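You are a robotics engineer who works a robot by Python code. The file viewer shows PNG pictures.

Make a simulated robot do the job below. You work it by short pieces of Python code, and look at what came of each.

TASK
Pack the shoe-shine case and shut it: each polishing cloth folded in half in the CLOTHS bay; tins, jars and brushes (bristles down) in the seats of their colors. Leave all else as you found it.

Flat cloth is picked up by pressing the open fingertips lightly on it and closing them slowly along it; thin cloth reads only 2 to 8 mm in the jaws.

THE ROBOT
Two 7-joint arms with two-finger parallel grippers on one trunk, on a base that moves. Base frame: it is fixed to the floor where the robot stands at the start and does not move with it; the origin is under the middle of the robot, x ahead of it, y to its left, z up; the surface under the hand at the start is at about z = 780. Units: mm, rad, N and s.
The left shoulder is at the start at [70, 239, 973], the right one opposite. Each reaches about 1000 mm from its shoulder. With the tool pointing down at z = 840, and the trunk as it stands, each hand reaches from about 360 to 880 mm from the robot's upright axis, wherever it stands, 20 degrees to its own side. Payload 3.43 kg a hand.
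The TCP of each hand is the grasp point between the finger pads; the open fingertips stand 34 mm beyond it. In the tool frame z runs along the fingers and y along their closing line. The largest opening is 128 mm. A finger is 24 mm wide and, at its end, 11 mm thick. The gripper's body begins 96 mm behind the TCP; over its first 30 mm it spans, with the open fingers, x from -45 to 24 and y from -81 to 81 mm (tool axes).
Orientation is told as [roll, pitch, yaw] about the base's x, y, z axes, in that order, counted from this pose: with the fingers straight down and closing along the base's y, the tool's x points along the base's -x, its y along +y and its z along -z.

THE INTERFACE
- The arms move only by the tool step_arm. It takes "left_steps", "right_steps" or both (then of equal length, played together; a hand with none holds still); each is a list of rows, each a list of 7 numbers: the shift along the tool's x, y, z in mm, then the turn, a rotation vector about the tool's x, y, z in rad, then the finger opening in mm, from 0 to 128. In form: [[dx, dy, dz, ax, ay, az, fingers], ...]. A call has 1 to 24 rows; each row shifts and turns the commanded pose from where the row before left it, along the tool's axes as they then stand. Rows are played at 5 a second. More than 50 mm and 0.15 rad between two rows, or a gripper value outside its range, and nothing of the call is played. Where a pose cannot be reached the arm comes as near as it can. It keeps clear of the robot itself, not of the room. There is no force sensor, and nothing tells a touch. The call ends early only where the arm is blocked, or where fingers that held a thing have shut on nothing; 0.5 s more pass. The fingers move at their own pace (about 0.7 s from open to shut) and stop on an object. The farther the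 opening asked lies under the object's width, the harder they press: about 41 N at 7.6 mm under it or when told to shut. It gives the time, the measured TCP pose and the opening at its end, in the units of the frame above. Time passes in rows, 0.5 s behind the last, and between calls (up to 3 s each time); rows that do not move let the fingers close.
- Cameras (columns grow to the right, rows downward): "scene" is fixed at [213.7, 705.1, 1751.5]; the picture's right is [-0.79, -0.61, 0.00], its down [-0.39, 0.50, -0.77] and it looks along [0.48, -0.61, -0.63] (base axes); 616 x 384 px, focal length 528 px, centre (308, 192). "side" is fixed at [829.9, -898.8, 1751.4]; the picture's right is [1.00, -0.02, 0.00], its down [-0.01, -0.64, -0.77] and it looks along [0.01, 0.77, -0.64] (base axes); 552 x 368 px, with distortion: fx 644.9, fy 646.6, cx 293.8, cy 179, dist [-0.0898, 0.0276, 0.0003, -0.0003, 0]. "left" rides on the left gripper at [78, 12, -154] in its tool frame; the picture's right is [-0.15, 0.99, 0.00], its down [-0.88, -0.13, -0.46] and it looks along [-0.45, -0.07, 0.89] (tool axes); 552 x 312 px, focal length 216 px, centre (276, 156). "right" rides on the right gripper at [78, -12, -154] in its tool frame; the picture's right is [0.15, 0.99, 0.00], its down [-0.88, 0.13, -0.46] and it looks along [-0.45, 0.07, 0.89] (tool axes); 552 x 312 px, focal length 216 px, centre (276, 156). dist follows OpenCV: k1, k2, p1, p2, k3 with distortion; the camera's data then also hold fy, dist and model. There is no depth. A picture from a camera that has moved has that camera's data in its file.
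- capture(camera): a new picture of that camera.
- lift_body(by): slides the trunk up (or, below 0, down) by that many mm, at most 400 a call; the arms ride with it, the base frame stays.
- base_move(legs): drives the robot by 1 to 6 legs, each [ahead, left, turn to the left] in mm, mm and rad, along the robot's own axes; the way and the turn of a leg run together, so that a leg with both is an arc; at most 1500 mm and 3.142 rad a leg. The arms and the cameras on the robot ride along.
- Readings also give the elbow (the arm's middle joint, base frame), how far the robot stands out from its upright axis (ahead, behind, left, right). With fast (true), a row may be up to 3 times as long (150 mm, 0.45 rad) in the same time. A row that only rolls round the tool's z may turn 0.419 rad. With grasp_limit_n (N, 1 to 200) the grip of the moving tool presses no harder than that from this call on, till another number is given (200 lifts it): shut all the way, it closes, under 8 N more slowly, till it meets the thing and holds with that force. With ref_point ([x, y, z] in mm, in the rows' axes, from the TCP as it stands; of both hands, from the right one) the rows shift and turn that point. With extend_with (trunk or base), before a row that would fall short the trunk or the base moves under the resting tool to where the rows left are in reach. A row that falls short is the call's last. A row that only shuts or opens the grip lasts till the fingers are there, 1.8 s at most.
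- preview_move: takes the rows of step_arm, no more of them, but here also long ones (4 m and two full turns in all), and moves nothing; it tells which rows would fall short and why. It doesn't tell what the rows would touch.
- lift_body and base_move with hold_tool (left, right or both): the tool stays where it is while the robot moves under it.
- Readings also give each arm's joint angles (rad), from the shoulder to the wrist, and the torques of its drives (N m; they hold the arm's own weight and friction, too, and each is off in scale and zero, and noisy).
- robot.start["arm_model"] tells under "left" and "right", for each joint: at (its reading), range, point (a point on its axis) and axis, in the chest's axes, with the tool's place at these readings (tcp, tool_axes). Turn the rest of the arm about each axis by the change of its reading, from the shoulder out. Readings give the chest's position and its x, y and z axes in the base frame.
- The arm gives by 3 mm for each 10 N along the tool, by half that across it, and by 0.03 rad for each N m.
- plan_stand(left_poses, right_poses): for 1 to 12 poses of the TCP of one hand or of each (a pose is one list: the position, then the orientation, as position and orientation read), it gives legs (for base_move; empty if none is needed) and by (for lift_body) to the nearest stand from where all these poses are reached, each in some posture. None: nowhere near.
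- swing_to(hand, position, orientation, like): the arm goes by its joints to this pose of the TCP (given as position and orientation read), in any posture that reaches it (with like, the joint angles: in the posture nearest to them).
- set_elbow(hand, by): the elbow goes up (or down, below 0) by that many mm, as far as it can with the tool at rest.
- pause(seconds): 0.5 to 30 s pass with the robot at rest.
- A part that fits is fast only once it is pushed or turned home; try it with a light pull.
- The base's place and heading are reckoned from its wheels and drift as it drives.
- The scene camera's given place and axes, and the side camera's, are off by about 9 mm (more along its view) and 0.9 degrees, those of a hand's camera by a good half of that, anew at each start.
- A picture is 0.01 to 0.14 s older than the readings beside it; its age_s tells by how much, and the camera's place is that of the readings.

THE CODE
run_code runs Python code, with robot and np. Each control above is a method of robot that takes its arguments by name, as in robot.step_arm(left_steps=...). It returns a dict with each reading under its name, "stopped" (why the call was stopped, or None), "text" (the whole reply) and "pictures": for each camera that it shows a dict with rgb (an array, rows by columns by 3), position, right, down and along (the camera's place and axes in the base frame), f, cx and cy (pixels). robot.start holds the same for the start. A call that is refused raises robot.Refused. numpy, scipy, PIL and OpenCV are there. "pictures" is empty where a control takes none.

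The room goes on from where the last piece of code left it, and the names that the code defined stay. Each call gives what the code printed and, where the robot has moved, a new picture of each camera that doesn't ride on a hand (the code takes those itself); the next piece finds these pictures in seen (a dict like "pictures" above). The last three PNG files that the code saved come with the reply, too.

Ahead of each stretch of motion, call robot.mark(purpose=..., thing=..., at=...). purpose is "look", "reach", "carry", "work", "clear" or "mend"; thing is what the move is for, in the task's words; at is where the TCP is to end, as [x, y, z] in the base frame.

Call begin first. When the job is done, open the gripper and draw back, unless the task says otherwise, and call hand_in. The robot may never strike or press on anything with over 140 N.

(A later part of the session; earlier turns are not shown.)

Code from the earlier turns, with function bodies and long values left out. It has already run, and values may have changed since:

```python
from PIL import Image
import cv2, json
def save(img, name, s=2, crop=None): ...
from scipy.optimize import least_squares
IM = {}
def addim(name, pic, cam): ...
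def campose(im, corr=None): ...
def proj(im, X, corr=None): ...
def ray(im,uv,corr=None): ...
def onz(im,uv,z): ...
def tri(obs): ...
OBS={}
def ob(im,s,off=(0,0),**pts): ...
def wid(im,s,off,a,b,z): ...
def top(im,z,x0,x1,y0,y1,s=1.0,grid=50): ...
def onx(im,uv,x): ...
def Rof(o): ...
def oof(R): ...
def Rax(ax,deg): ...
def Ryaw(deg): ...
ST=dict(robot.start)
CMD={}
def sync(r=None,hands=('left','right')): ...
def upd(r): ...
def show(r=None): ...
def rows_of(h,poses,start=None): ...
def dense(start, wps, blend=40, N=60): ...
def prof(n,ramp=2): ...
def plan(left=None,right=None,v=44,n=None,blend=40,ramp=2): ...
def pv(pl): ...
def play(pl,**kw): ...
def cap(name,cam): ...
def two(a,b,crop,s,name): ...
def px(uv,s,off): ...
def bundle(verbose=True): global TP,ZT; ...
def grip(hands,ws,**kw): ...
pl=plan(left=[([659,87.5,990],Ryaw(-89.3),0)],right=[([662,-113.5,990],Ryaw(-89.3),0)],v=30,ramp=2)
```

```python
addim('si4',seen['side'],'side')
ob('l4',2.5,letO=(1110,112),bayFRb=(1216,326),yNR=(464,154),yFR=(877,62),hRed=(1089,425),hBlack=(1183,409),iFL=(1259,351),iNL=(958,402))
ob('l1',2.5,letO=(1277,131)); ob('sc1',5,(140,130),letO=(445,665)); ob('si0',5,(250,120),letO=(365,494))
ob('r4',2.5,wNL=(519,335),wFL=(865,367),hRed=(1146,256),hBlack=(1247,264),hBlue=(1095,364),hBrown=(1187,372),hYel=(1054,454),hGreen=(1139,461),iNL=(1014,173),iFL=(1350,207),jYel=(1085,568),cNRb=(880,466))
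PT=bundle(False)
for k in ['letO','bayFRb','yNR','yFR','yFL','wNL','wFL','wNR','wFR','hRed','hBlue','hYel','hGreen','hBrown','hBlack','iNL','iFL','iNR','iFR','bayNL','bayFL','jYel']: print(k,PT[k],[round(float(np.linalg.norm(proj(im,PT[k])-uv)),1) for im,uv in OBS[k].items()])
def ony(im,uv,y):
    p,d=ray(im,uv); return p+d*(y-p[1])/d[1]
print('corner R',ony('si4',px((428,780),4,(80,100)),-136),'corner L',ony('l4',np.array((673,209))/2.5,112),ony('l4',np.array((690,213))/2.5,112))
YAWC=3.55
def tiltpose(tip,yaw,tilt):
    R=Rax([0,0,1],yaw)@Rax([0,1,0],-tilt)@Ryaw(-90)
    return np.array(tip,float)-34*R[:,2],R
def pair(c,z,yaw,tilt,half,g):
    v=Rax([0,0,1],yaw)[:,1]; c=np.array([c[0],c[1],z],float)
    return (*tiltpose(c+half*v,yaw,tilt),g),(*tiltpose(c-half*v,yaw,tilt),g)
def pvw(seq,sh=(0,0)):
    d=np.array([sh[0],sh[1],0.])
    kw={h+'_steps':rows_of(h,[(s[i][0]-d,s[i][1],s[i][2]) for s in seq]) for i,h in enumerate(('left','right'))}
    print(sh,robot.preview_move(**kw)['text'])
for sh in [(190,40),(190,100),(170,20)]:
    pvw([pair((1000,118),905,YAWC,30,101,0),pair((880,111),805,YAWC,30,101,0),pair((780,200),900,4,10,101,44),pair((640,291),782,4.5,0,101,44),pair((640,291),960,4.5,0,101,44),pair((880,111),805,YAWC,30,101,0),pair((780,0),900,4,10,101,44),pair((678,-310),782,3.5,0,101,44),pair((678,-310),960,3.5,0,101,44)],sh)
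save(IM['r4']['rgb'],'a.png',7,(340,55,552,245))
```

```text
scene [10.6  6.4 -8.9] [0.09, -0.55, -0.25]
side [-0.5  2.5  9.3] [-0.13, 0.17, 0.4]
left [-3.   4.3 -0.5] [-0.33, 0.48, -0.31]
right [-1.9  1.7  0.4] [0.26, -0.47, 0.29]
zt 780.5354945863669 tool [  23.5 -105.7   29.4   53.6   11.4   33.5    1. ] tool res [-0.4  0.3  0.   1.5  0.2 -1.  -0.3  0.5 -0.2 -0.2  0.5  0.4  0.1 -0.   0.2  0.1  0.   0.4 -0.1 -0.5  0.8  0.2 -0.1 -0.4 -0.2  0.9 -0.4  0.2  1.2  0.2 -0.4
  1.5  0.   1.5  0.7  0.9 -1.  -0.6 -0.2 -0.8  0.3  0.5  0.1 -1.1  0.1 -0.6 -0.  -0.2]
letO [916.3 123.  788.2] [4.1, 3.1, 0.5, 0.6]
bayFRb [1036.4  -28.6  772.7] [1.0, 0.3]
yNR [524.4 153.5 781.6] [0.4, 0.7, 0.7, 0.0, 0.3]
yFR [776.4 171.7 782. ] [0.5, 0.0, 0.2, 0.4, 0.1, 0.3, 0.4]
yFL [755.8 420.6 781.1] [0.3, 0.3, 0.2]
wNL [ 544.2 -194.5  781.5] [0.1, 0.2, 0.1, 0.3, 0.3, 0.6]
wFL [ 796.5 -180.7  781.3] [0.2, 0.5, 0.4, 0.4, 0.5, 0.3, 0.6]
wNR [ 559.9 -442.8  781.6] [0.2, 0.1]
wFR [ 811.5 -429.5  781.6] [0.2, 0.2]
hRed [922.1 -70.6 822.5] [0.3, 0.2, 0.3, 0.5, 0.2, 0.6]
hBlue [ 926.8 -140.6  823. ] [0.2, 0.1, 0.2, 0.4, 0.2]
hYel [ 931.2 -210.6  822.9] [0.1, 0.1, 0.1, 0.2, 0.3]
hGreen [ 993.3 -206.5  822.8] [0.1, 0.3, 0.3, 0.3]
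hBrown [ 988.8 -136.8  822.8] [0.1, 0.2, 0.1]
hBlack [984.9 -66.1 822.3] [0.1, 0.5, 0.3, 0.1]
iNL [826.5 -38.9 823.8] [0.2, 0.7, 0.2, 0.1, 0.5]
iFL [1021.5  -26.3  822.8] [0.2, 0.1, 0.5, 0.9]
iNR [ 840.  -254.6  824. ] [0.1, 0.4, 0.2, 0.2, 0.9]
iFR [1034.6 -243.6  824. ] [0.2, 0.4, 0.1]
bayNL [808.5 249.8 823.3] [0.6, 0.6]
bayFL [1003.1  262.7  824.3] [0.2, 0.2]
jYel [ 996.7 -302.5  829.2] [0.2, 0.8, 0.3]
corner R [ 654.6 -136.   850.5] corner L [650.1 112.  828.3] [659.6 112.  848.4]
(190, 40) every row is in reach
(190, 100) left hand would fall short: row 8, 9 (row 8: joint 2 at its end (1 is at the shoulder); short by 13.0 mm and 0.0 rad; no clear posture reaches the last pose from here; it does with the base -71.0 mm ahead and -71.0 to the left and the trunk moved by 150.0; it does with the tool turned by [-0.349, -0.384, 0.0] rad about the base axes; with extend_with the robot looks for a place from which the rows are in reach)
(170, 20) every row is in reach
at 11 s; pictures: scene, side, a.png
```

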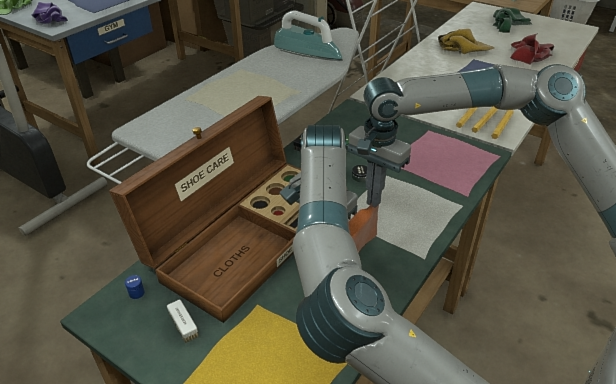

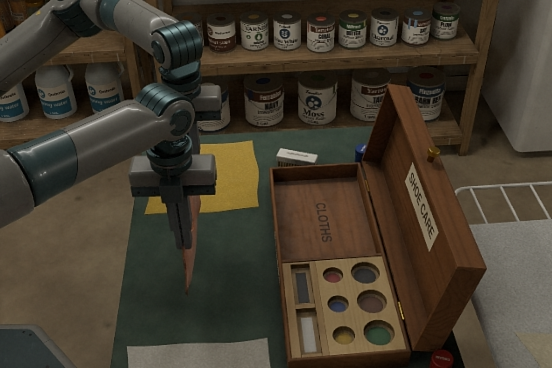

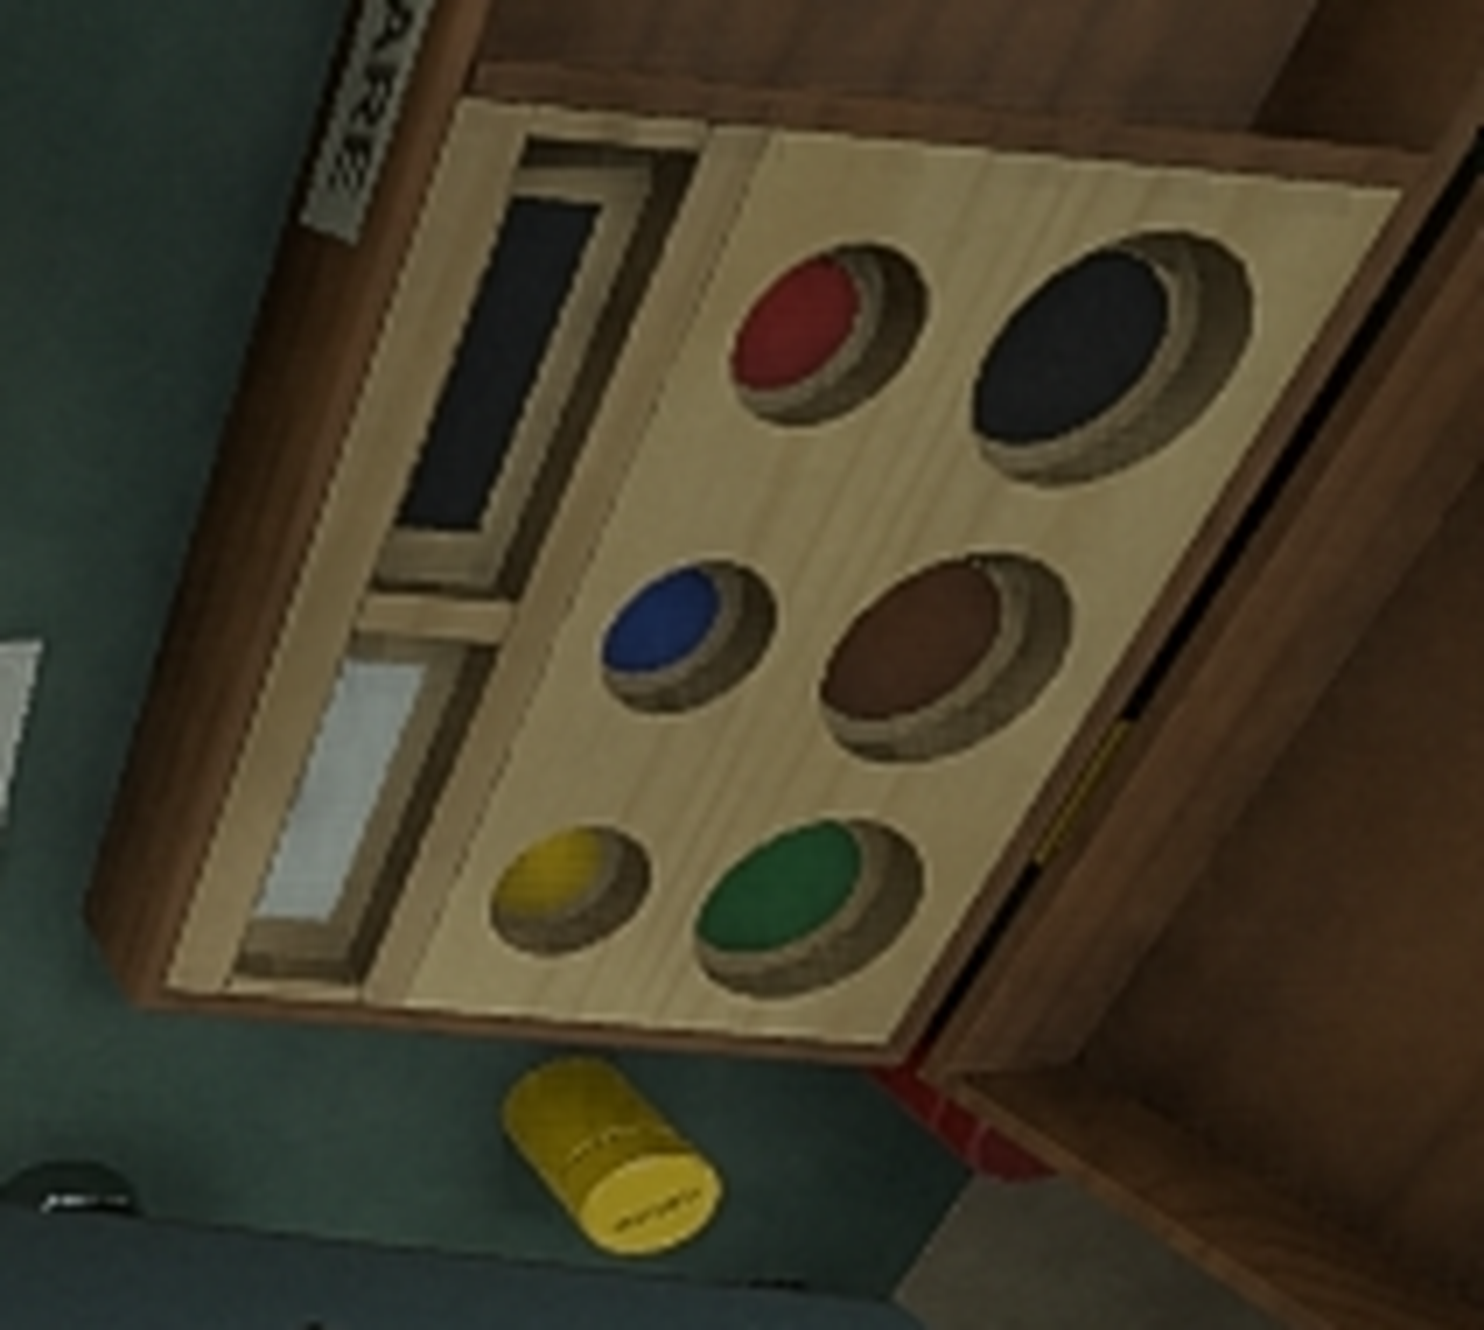

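```python
rows_=[]
for z in (783,789,795):
    rows_.append(np.hstack([top(im,z,860,970,30,200,2.2,grid=20) for im in ('l4','l1','sc1','si4')]))
Image.fromarray(np.vstack(rows_)).save('a.png')
print(proj('l4',PT['letO'])*2.5,proj('l1',PT['letO'])*2.5)
```

```text
[1112.6  121.8] [1274.5  123.5]
at 11 s; pictures: a.png
```

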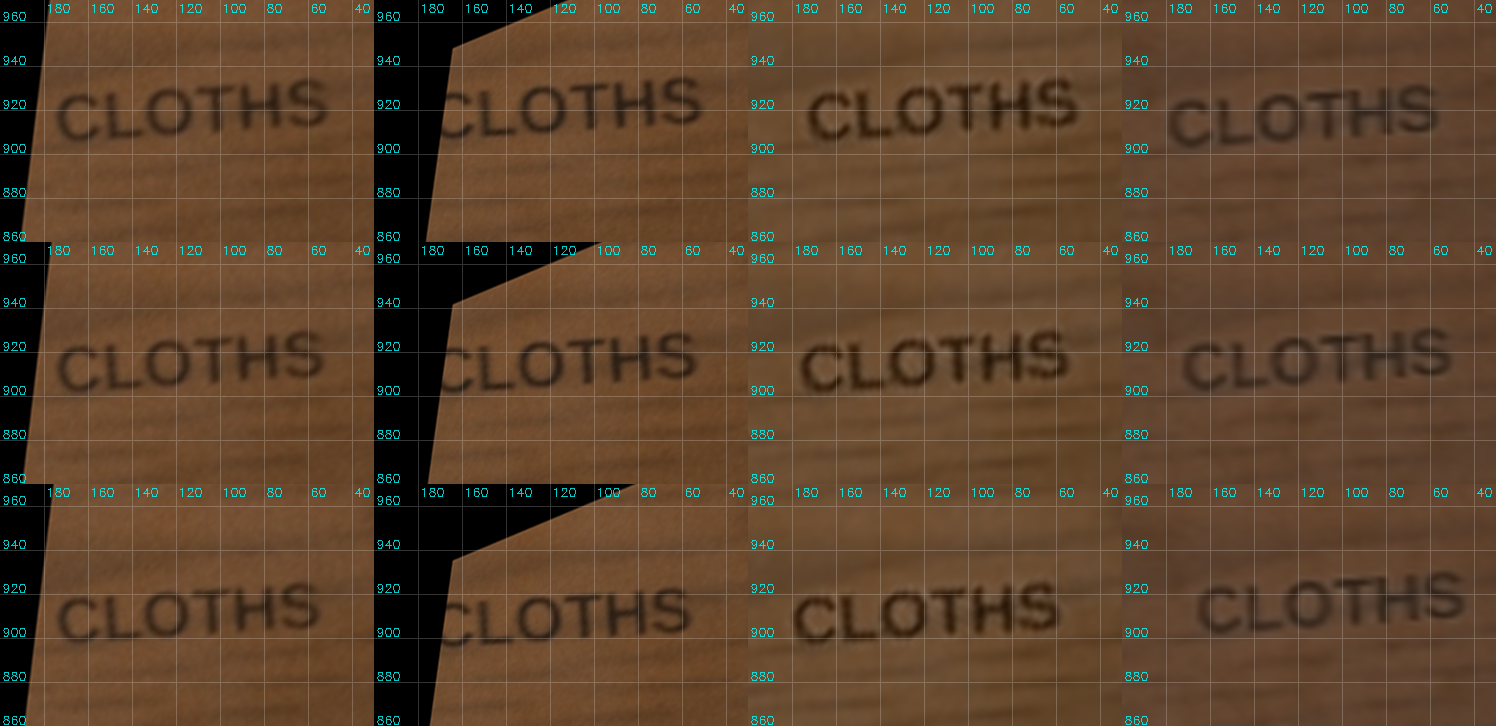

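```python
del OBS['letO'], OBS['bayFRb'], OBS['bayFLb']
PT=bundle(False)
def base(legs,**kw):
    b0=np.array(ST['robot x, y, heading'])
    r=robot.base_move(legs=legs,**kw); upd(r)
    b1=np.array(r['robot x, y, heading']); Rz=Rax([0,0,1],np.degrees(b1[2]-b0[2]))
    for h in('left','right'):
        if kw.get('hold_tool') in (h,'both'): continue
        CMD[h][0]=Rz@(CMD[h][0]-[b0[0],b0[1],0])+[b1[0],b1[1],0]; CMD[h][1]=Rz@CMD[h][1]
    return r
robot.mark(purpose='carry',thing='orange polishing cloth',at=[865,211,832])
base([[188,40,0]]); show()
save(cap('l5','left'),'l.png',2.5); save(cap('r5','right'),'r.png',2.5)
```

```text
scene [ 9.1  5.7 -9.1] [0.05, -0.49, -0.31]
side [-0.5  2.2  9.1] [-0.15, 0.17, 0.41]
left [-3.   4.4 -0.5] [-0.3, 0.48, -0.31]
right [-1.9  1.8  0.4] [0.28, -0.49, 0.29]
zt 780.3780338288767 tool [  23.4 -105.7   29.4   53.6   11.4   33.5    1. ] tool res [-0.4  0.3  0.   1.5  0.2 -1.  -0.3  0.5 -0.2 -0.2  0.4  0.3  0.1 -0.1  0.1  0.1 -0.   0.5 -0.  -0.4  0.8  0.2 -0.1 -0.4 -0.2  0.8 -0.4  0.2  1.3  0.2 -0.4
  1.5  0.   1.5  0.7  0.9 -1.  -0.6 -0.3 -0.8  0.3  0.5  0.1 -1.1  0.2 -0.6  0.  -0.2]
t 13.6 stopped None base [195.4, 38.6, 0.003] chest [198.7, 41.4, 972.3]
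  left [851.5, 131.1, 990.0] [  0.1  -0.2 -89. ] w 1.9 dev [-0.3  1.1  0. ] q [2.14, 0.305, -1.854, 1.288, 2.11, -1.632, -0.634] tau [29.07, 0.44, 10.1, -4.41, -0.12, -0.05, 0.17] elb [619.0, 381.0, 1190.0]
  right [855.6, -70.0, 989.9] [ -0.2   0.2 -89.1] w 2.2 dev [-0.6  1.  -0.1] q [2.265, 0.297, -2.107, 1.295, -0.859, 1.511, -0.789] tau [29.6, 1.08, 7.89, -6.17, -0.05, 0.11, -0.09] elb [597.0, -295.0, 1227.0]
at 15 s; pictures: scene, side, l.png, r.png
```

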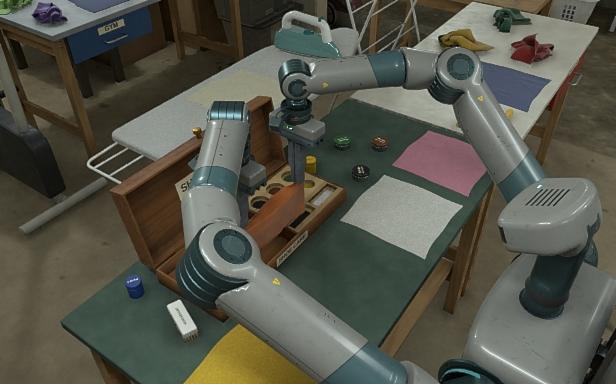

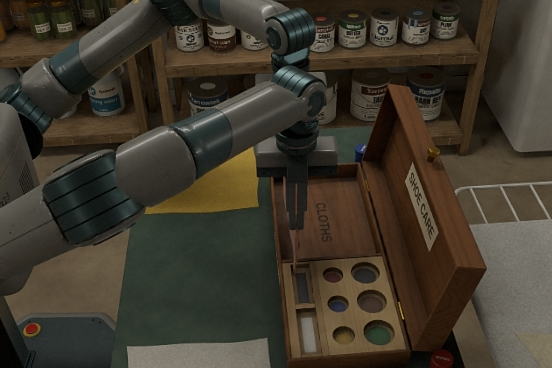

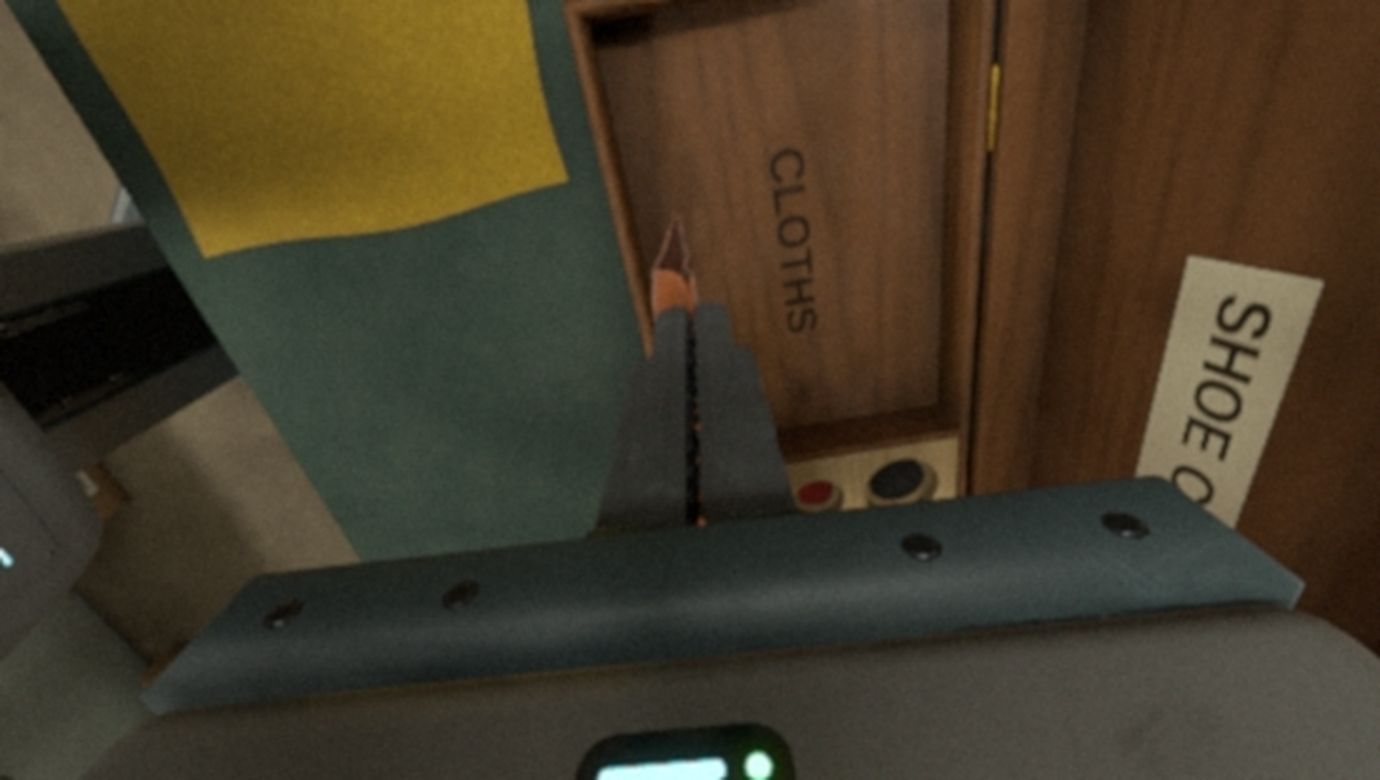

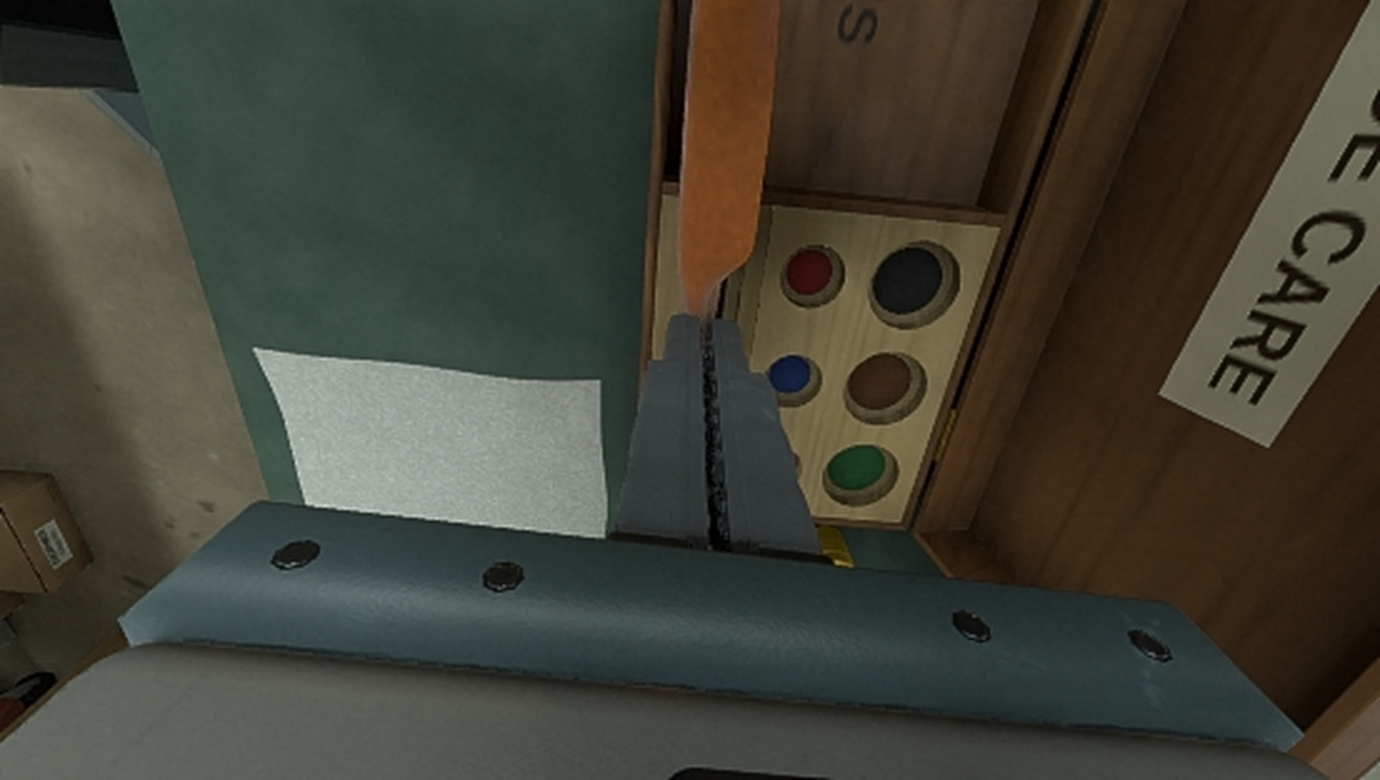

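```python
DR=np.zeros(4)  # world->told: dx,dy,dyaw(deg) about PIV, dz
PIV=np.array([900.,0,0])
def W2T(X,dr=None):
    dr=DR if dr is None else dr
    return (np.array(X,float)-PIV)@Rax([0,0,1],dr[2]+1e-12).T+PIV+[dr[0],dr[1],dr[3]]
def T2W(X,dr=None):
    dr=DR if dr is None else dr
    return (np.array(X,float)-PIV-[dr[0],dr[1],dr[3]])@Rax([0,0,1],dr[2]+1e-12)+PIV
def reloc(obs,setit=True):
    global DR
    L=[(im,k,np.array(uv)/s+np.array(off)) for im,s,off,d in obs for k,uv in d.items()]
    def f(v): return np.concatenate([(proj(im,W2T(PT[k],v))-uv)/0.45 for im,k,uv in L]+[[v[2]/1.0,v[3]/0.7]])
    s=least_squares(f,DR+1e-3,loss='soft_l1',diff_step=None)
    print('drift',s.x.round(2).tolist(),[(k,round(float(np.linalg.norm(proj(im,W2T(PT[k],s.x))-uv)),1)) for im,k,uv in L])
    if setit: DR=s.x.copy()
    return s.x
reloc([('l5',2.5,(0,0),dict(yNR=(206,258),yFR=(568,181),iFL=(957,435),hBlack=(902,482),lblTL=(1323,280),lblBL=(1188,256)))],False)
reloc([('r5',2.5,(0,0),dict(wNL=(253,347),wFL=(601,380),hRed=(812,275),hBlack=(914,284),hBrown=(886,387),hGreen=(861,474),iFL=(1000,227),iNL=(663,194)))])
```

```text
drift [1.77, 2.37, 0.18, -0.46] [('yNR', 0.1), ('yFR', 0.1), ('iFL', 0.6), ('hBlack', 1.5), ('lblTL', 0.2), ('lblBL', 1.9)]
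drift [2.04, 2.92, 0.11, -0.12] [('wNL', 0.1), ('wFL', 0.4), ('hRed', 0.3), ('hBlack', 0.6), ('hBrown', 0.5), ('hGreen', 0.1), ('iFL', 0.1), ('iNL', 0.4)]
at 15 s; pictures: none, as the robot has not moved
```

```python
BAYC=(PT['bayNL']+PT['bayFL']+PT['iFL']+PT['iNL']+[0,4,0])/4; BAYC[2]=0; print(BAYC)
def bay(u,v=0):
    return W2T(BAYC+Rax([0,0,1],YAWC)@np.array([u,v,0.]))[:2]
def baypair(u,v,z,tilt,half,g): return pair(bay(u,v),z,YAWC+DR[2],tilt,half,g)
def plan2(seq,**kw): return plan(left=[s[0] for s in seq],right=[s[1] for s in seq],**kw)
def cat(a,b): return {h:a[h]+b[h] for h in a}
def layplan(half,zf,u0=78,u1=-38,L=108,tilt=30,v=0,hend=16,pre=None):
    pl=plan2((pre or [])+[baypair(u0-14,v,max(945,zf+L+40),tilt*0.85,half,0),baypair(u0,v,zf+L+8,tilt,half,0)],v=32,blend=25,ramp=2)
    ss=prof(11,1)[0]
    lay=[baypair(u0+(u1-u0)*s,v,zf+hend+(L+8-hend)*(1-s**1.35),tilt,half,0) for s in ss]
    return cat(pl,{'left':[s[0] for s in lay],'right':[s[1] for s in lay]})
pl=layplan(100.5,787)
r=pv(pl)
if 'every row' in r['text']:
    play(pl); show()
    save(cap('l6','left'),'l.png',2.5); save(cap('r6','right'),'r.png',2.5)
    save(robot.capture(camera='side')['pictures']['side']['rgb'],'a.png',5,(200,100,420,300))
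```

```text
[915.1 112.9   0. ]
20 rows: every row is in reach
t 20.0 stopped None base [195.4, 38.6, 0.003] chest [197.7, 42.1, 972.1]
  left [855.2, 214.1, 832.4] [ 30.   -0.1 -86.5] w 1.9 dev [-0.4  1.4 -0. ] q [2.08, 0.593, -2.073, 1.979, 1.333, -1.138, -0.073] tau [24.79, -3.3, 11.23, -3.52, -0.49, 0.07, 0.24] elb [594.0, 498.1, 1140.0]
  right [866.9, 14.1, 833.1] [ 29.8   0.5 -86.6] w 2.2 dev [-1.5  2.   0.7] q [2.185, 0.225, -2.22, 1.82, -1.646, 0.904, -0.026] tau [25.54, 2.74, 7.56, -4.91, -0.3, 0.11, -0.01] elb [622.0, -266.9, 1200.0]
at 20 s; pictures: scene, side, l.png, r.png, a.png
```

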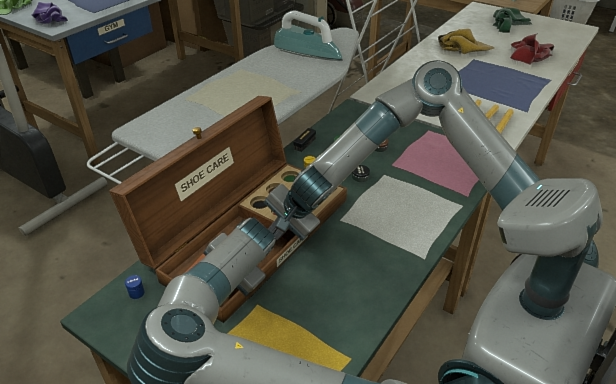

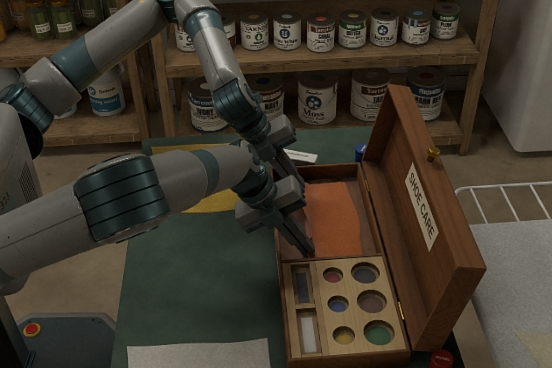

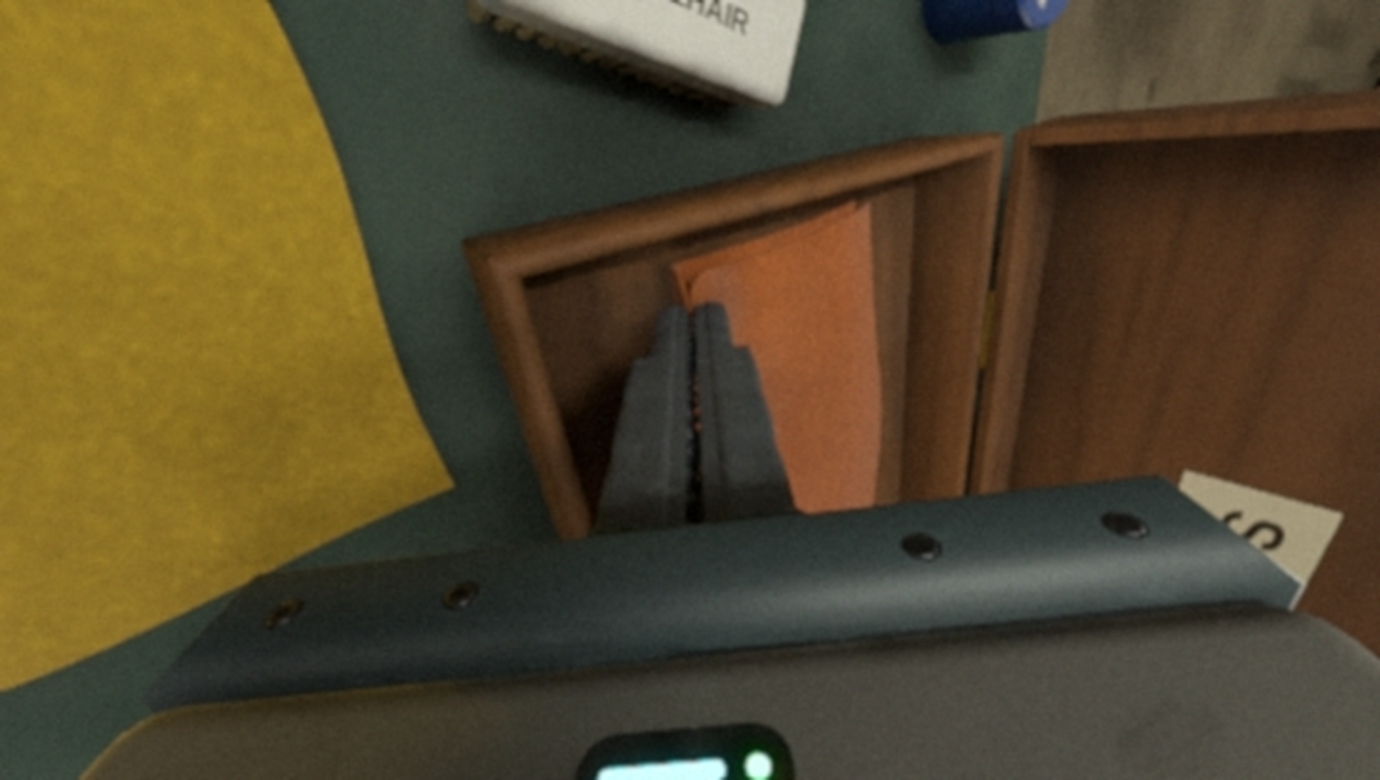

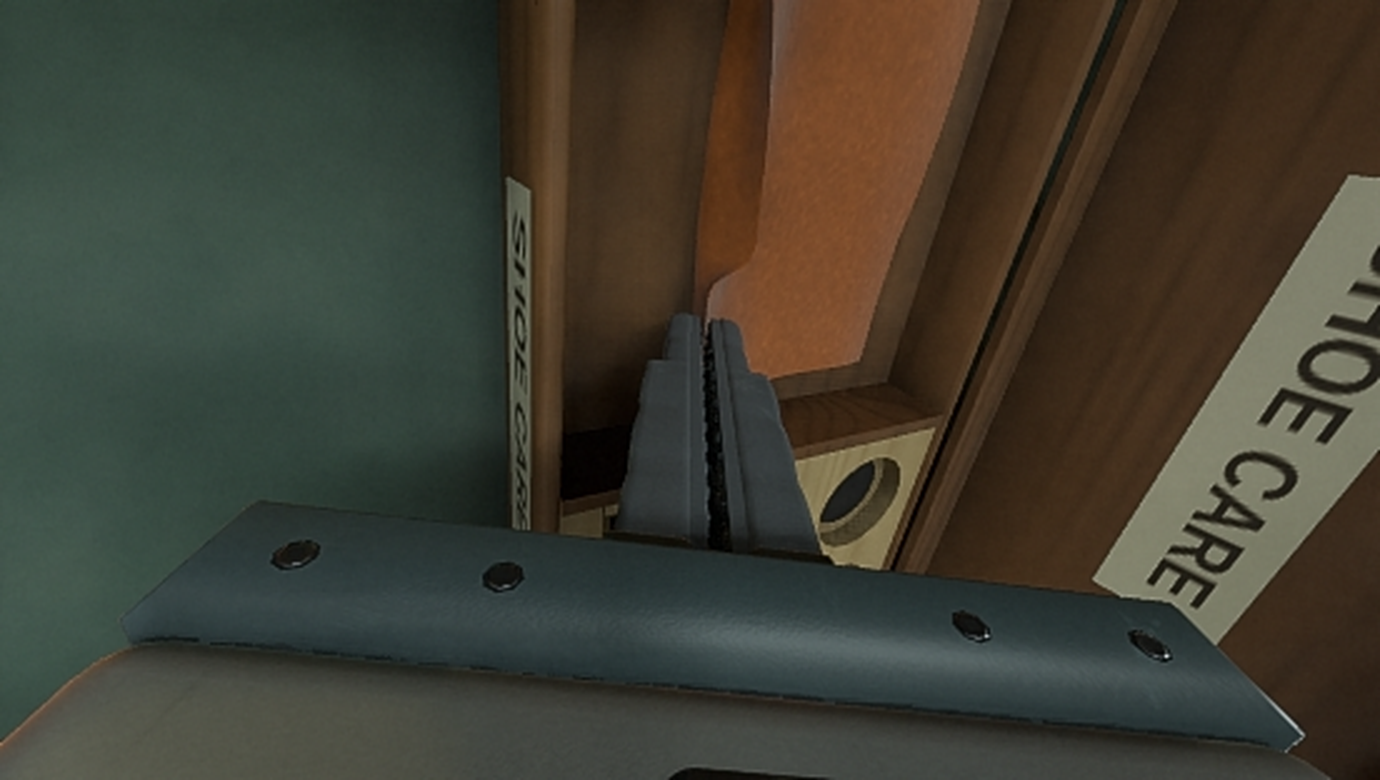

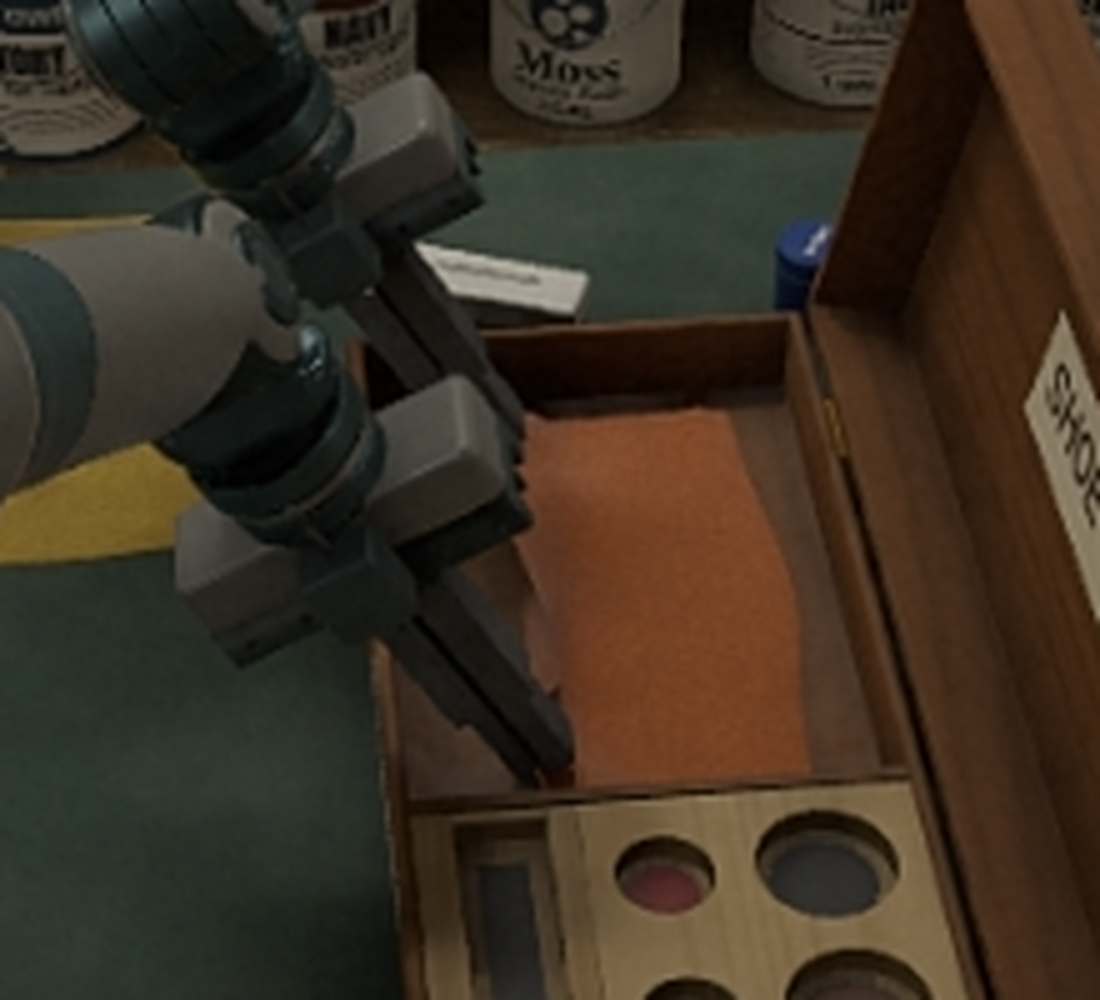

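```python
robot.mark(purpose='clear',thing='orange polishing cloth',at=[825,210,885])
def release(half,zf,u1=-38,tilt=30,hend=16,v=0):
    grip(['left','right'],[22])
    a=np.radians(tilt)
    return [baypair(u1-45*np.sin(a),v,zf+hend+45*np.cos(a)+4,tilt,half,24)]
w=release(100.5,787)
play(plan2(w,v=22,ramp=1))
save(cap('l7','left'),'l.png',2.5); save(cap('r7','right'),'r.png',2.5)
show()
save(robot.capture(camera='side')['pictures']['side']['rgb'],'a.png',5,(200,100,420,300))
```

```text
t 22.2 stopped None base [195.4, 38.6, 0.003] chest [197.7, 42.1, 973.0]
  left [832.7, 212.5, 875.0] [ 30.3   0.1 -86.5] w 25.0 dev [-0.4  1.3 -0.4] q [2.162, 0.607, -2.044, 2.028, 1.408, -1.187, -0.079] tau [25.44, -3.75, 11.19, -4.23, -0.43, 0.07, 0.28] elb [576.0, 503.0, 1166.0]
  right [844.9, 12.8, 875.8] [ 29.9   0.2 -86.5] w 22.4 dev [-1.   2.2  0.4] q [2.265, 0.246, -2.185, 1.868, -1.569, 0.946, -0.049] tau [25.83, 3.05, 9.06, -5.89, -0.45, 0.1, -0.12] elb [601.0, -275.0, 1229.0]
at 22 s; pictures: scene, side, l.png, r.png, a.png
```

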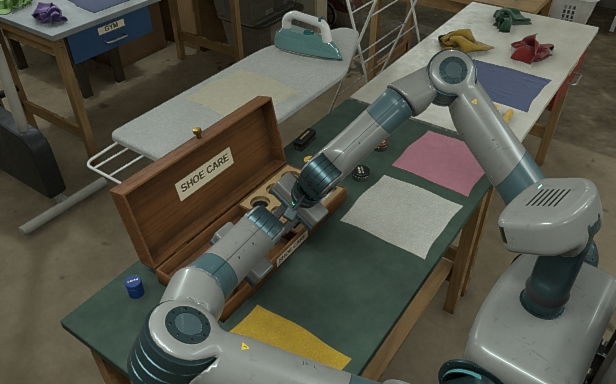

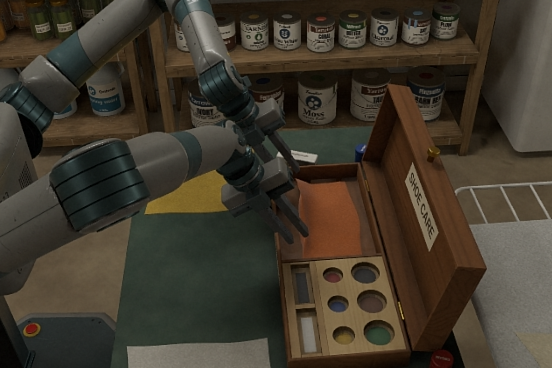

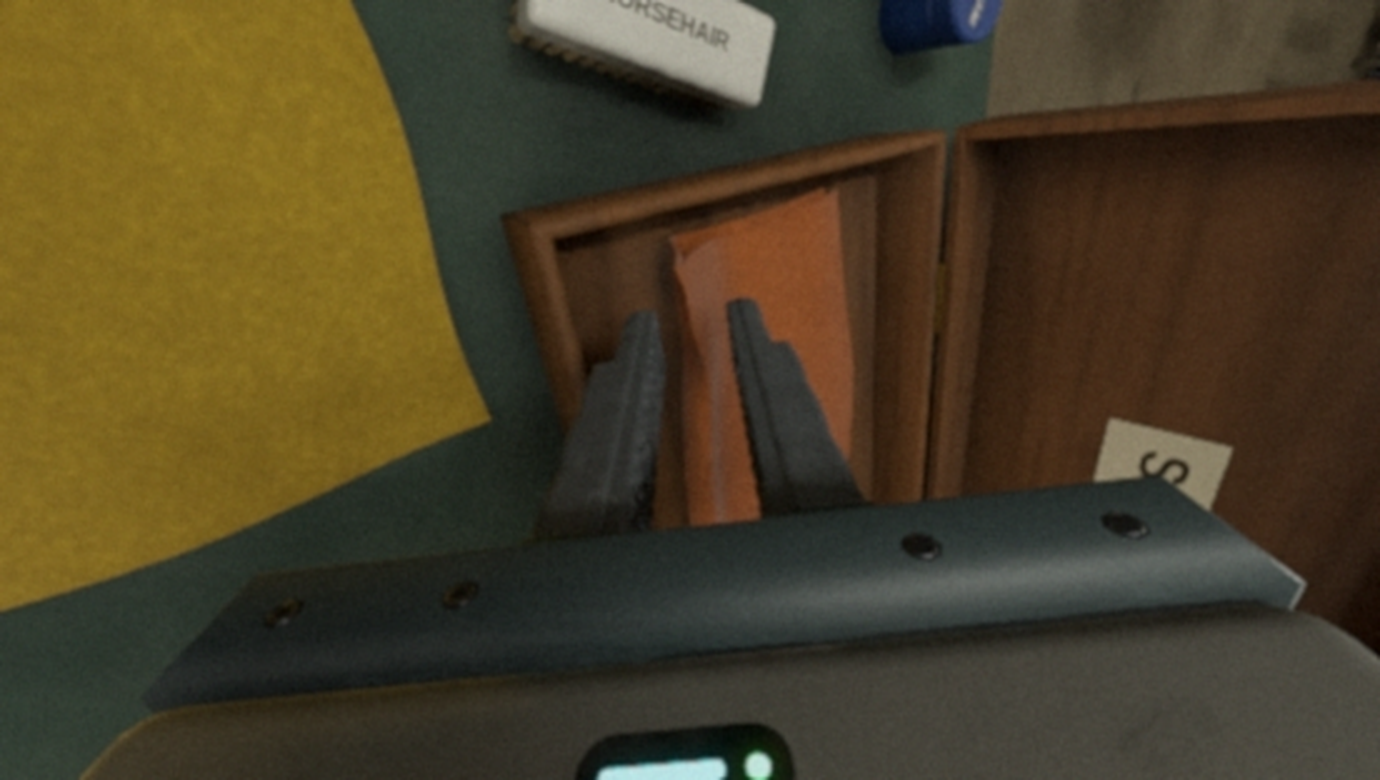

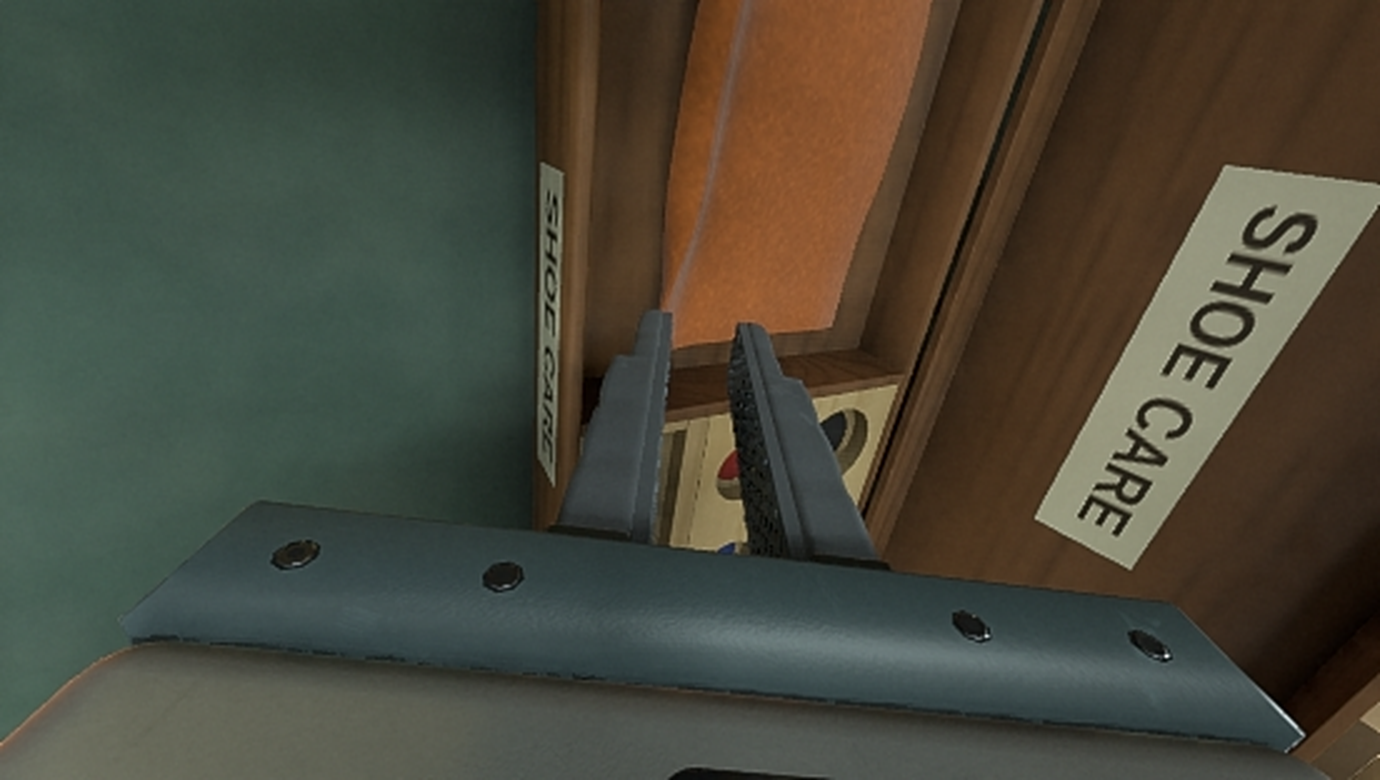

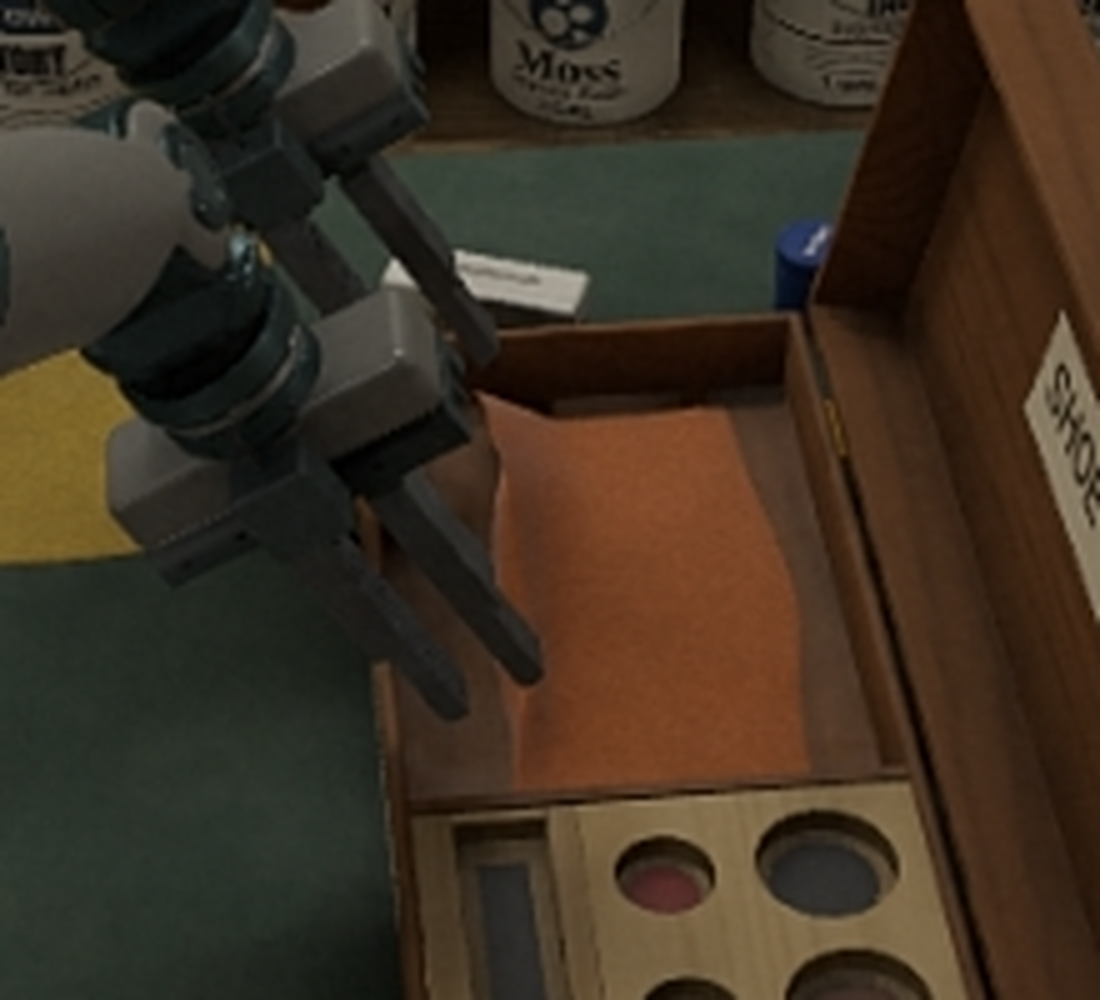

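```python
yc=W2T([641.5,286,0])
robot.mark(purpose='reach',thing='yellow polishing cloth',at=[636,391,815])
pl=plan2([pair((770,170),885,4,15,101,40),pair(yc,835,4.5+DR[2],0,102,44)],v=40,blend=60)
r=pv(pl)
if 'every row' in r['text']:
    play(pl); show()
    save(cap('l8','left'),'l.png',2.5); save(cap('r8','right'),'r.png',2.5)
    a=cap('si8','side'); b=cap('sc8','scene')
    Image.fromarray(np.hstack([cv2.resize(a[150:280,260:390],None,fx=6,fy=6,interpolation=cv2.INTER_CUBIC),cv2.resize(b[195:325,160:290],None,fx=6,fy=6,interpolation=cv2.INTER_CUBIC)])).save('a.png')
```

```text
10 rows: every row is in reach
t 25.2 stopped None base [195.4, 38.6, 0.003] chest [196.9, 43.6, 972.9]
  left [634.6, 392.2, 867.5] [  0.1  -0.3 -85.7] w 42.9 dev [-0.2  2.1 -1.5] q [2.339, 1.133, -2.094, 2.224, 1.922, -1.532, -0.497] tau [15.83, -12.5, 11.44, -3.81, -0.23, 0.17, 0.25] elb [422.0, 658.0, 1106.0]
  right [650.6, 189.7, 870.7] [  0.    0.3 -85.4] w 42.6 dev [-0.6  3.   1.7] q [2.204, -0.077, -1.894, 1.698, -0.944, 1.183, -0.103] tau [22.75, 7.96, 8.11, -5.73, 0.01, -0.09, -0.04] elb [613.0, -133.0, 1216.0]
at 25 s; pictures: scene, side, l.png, r.png, a.png
```

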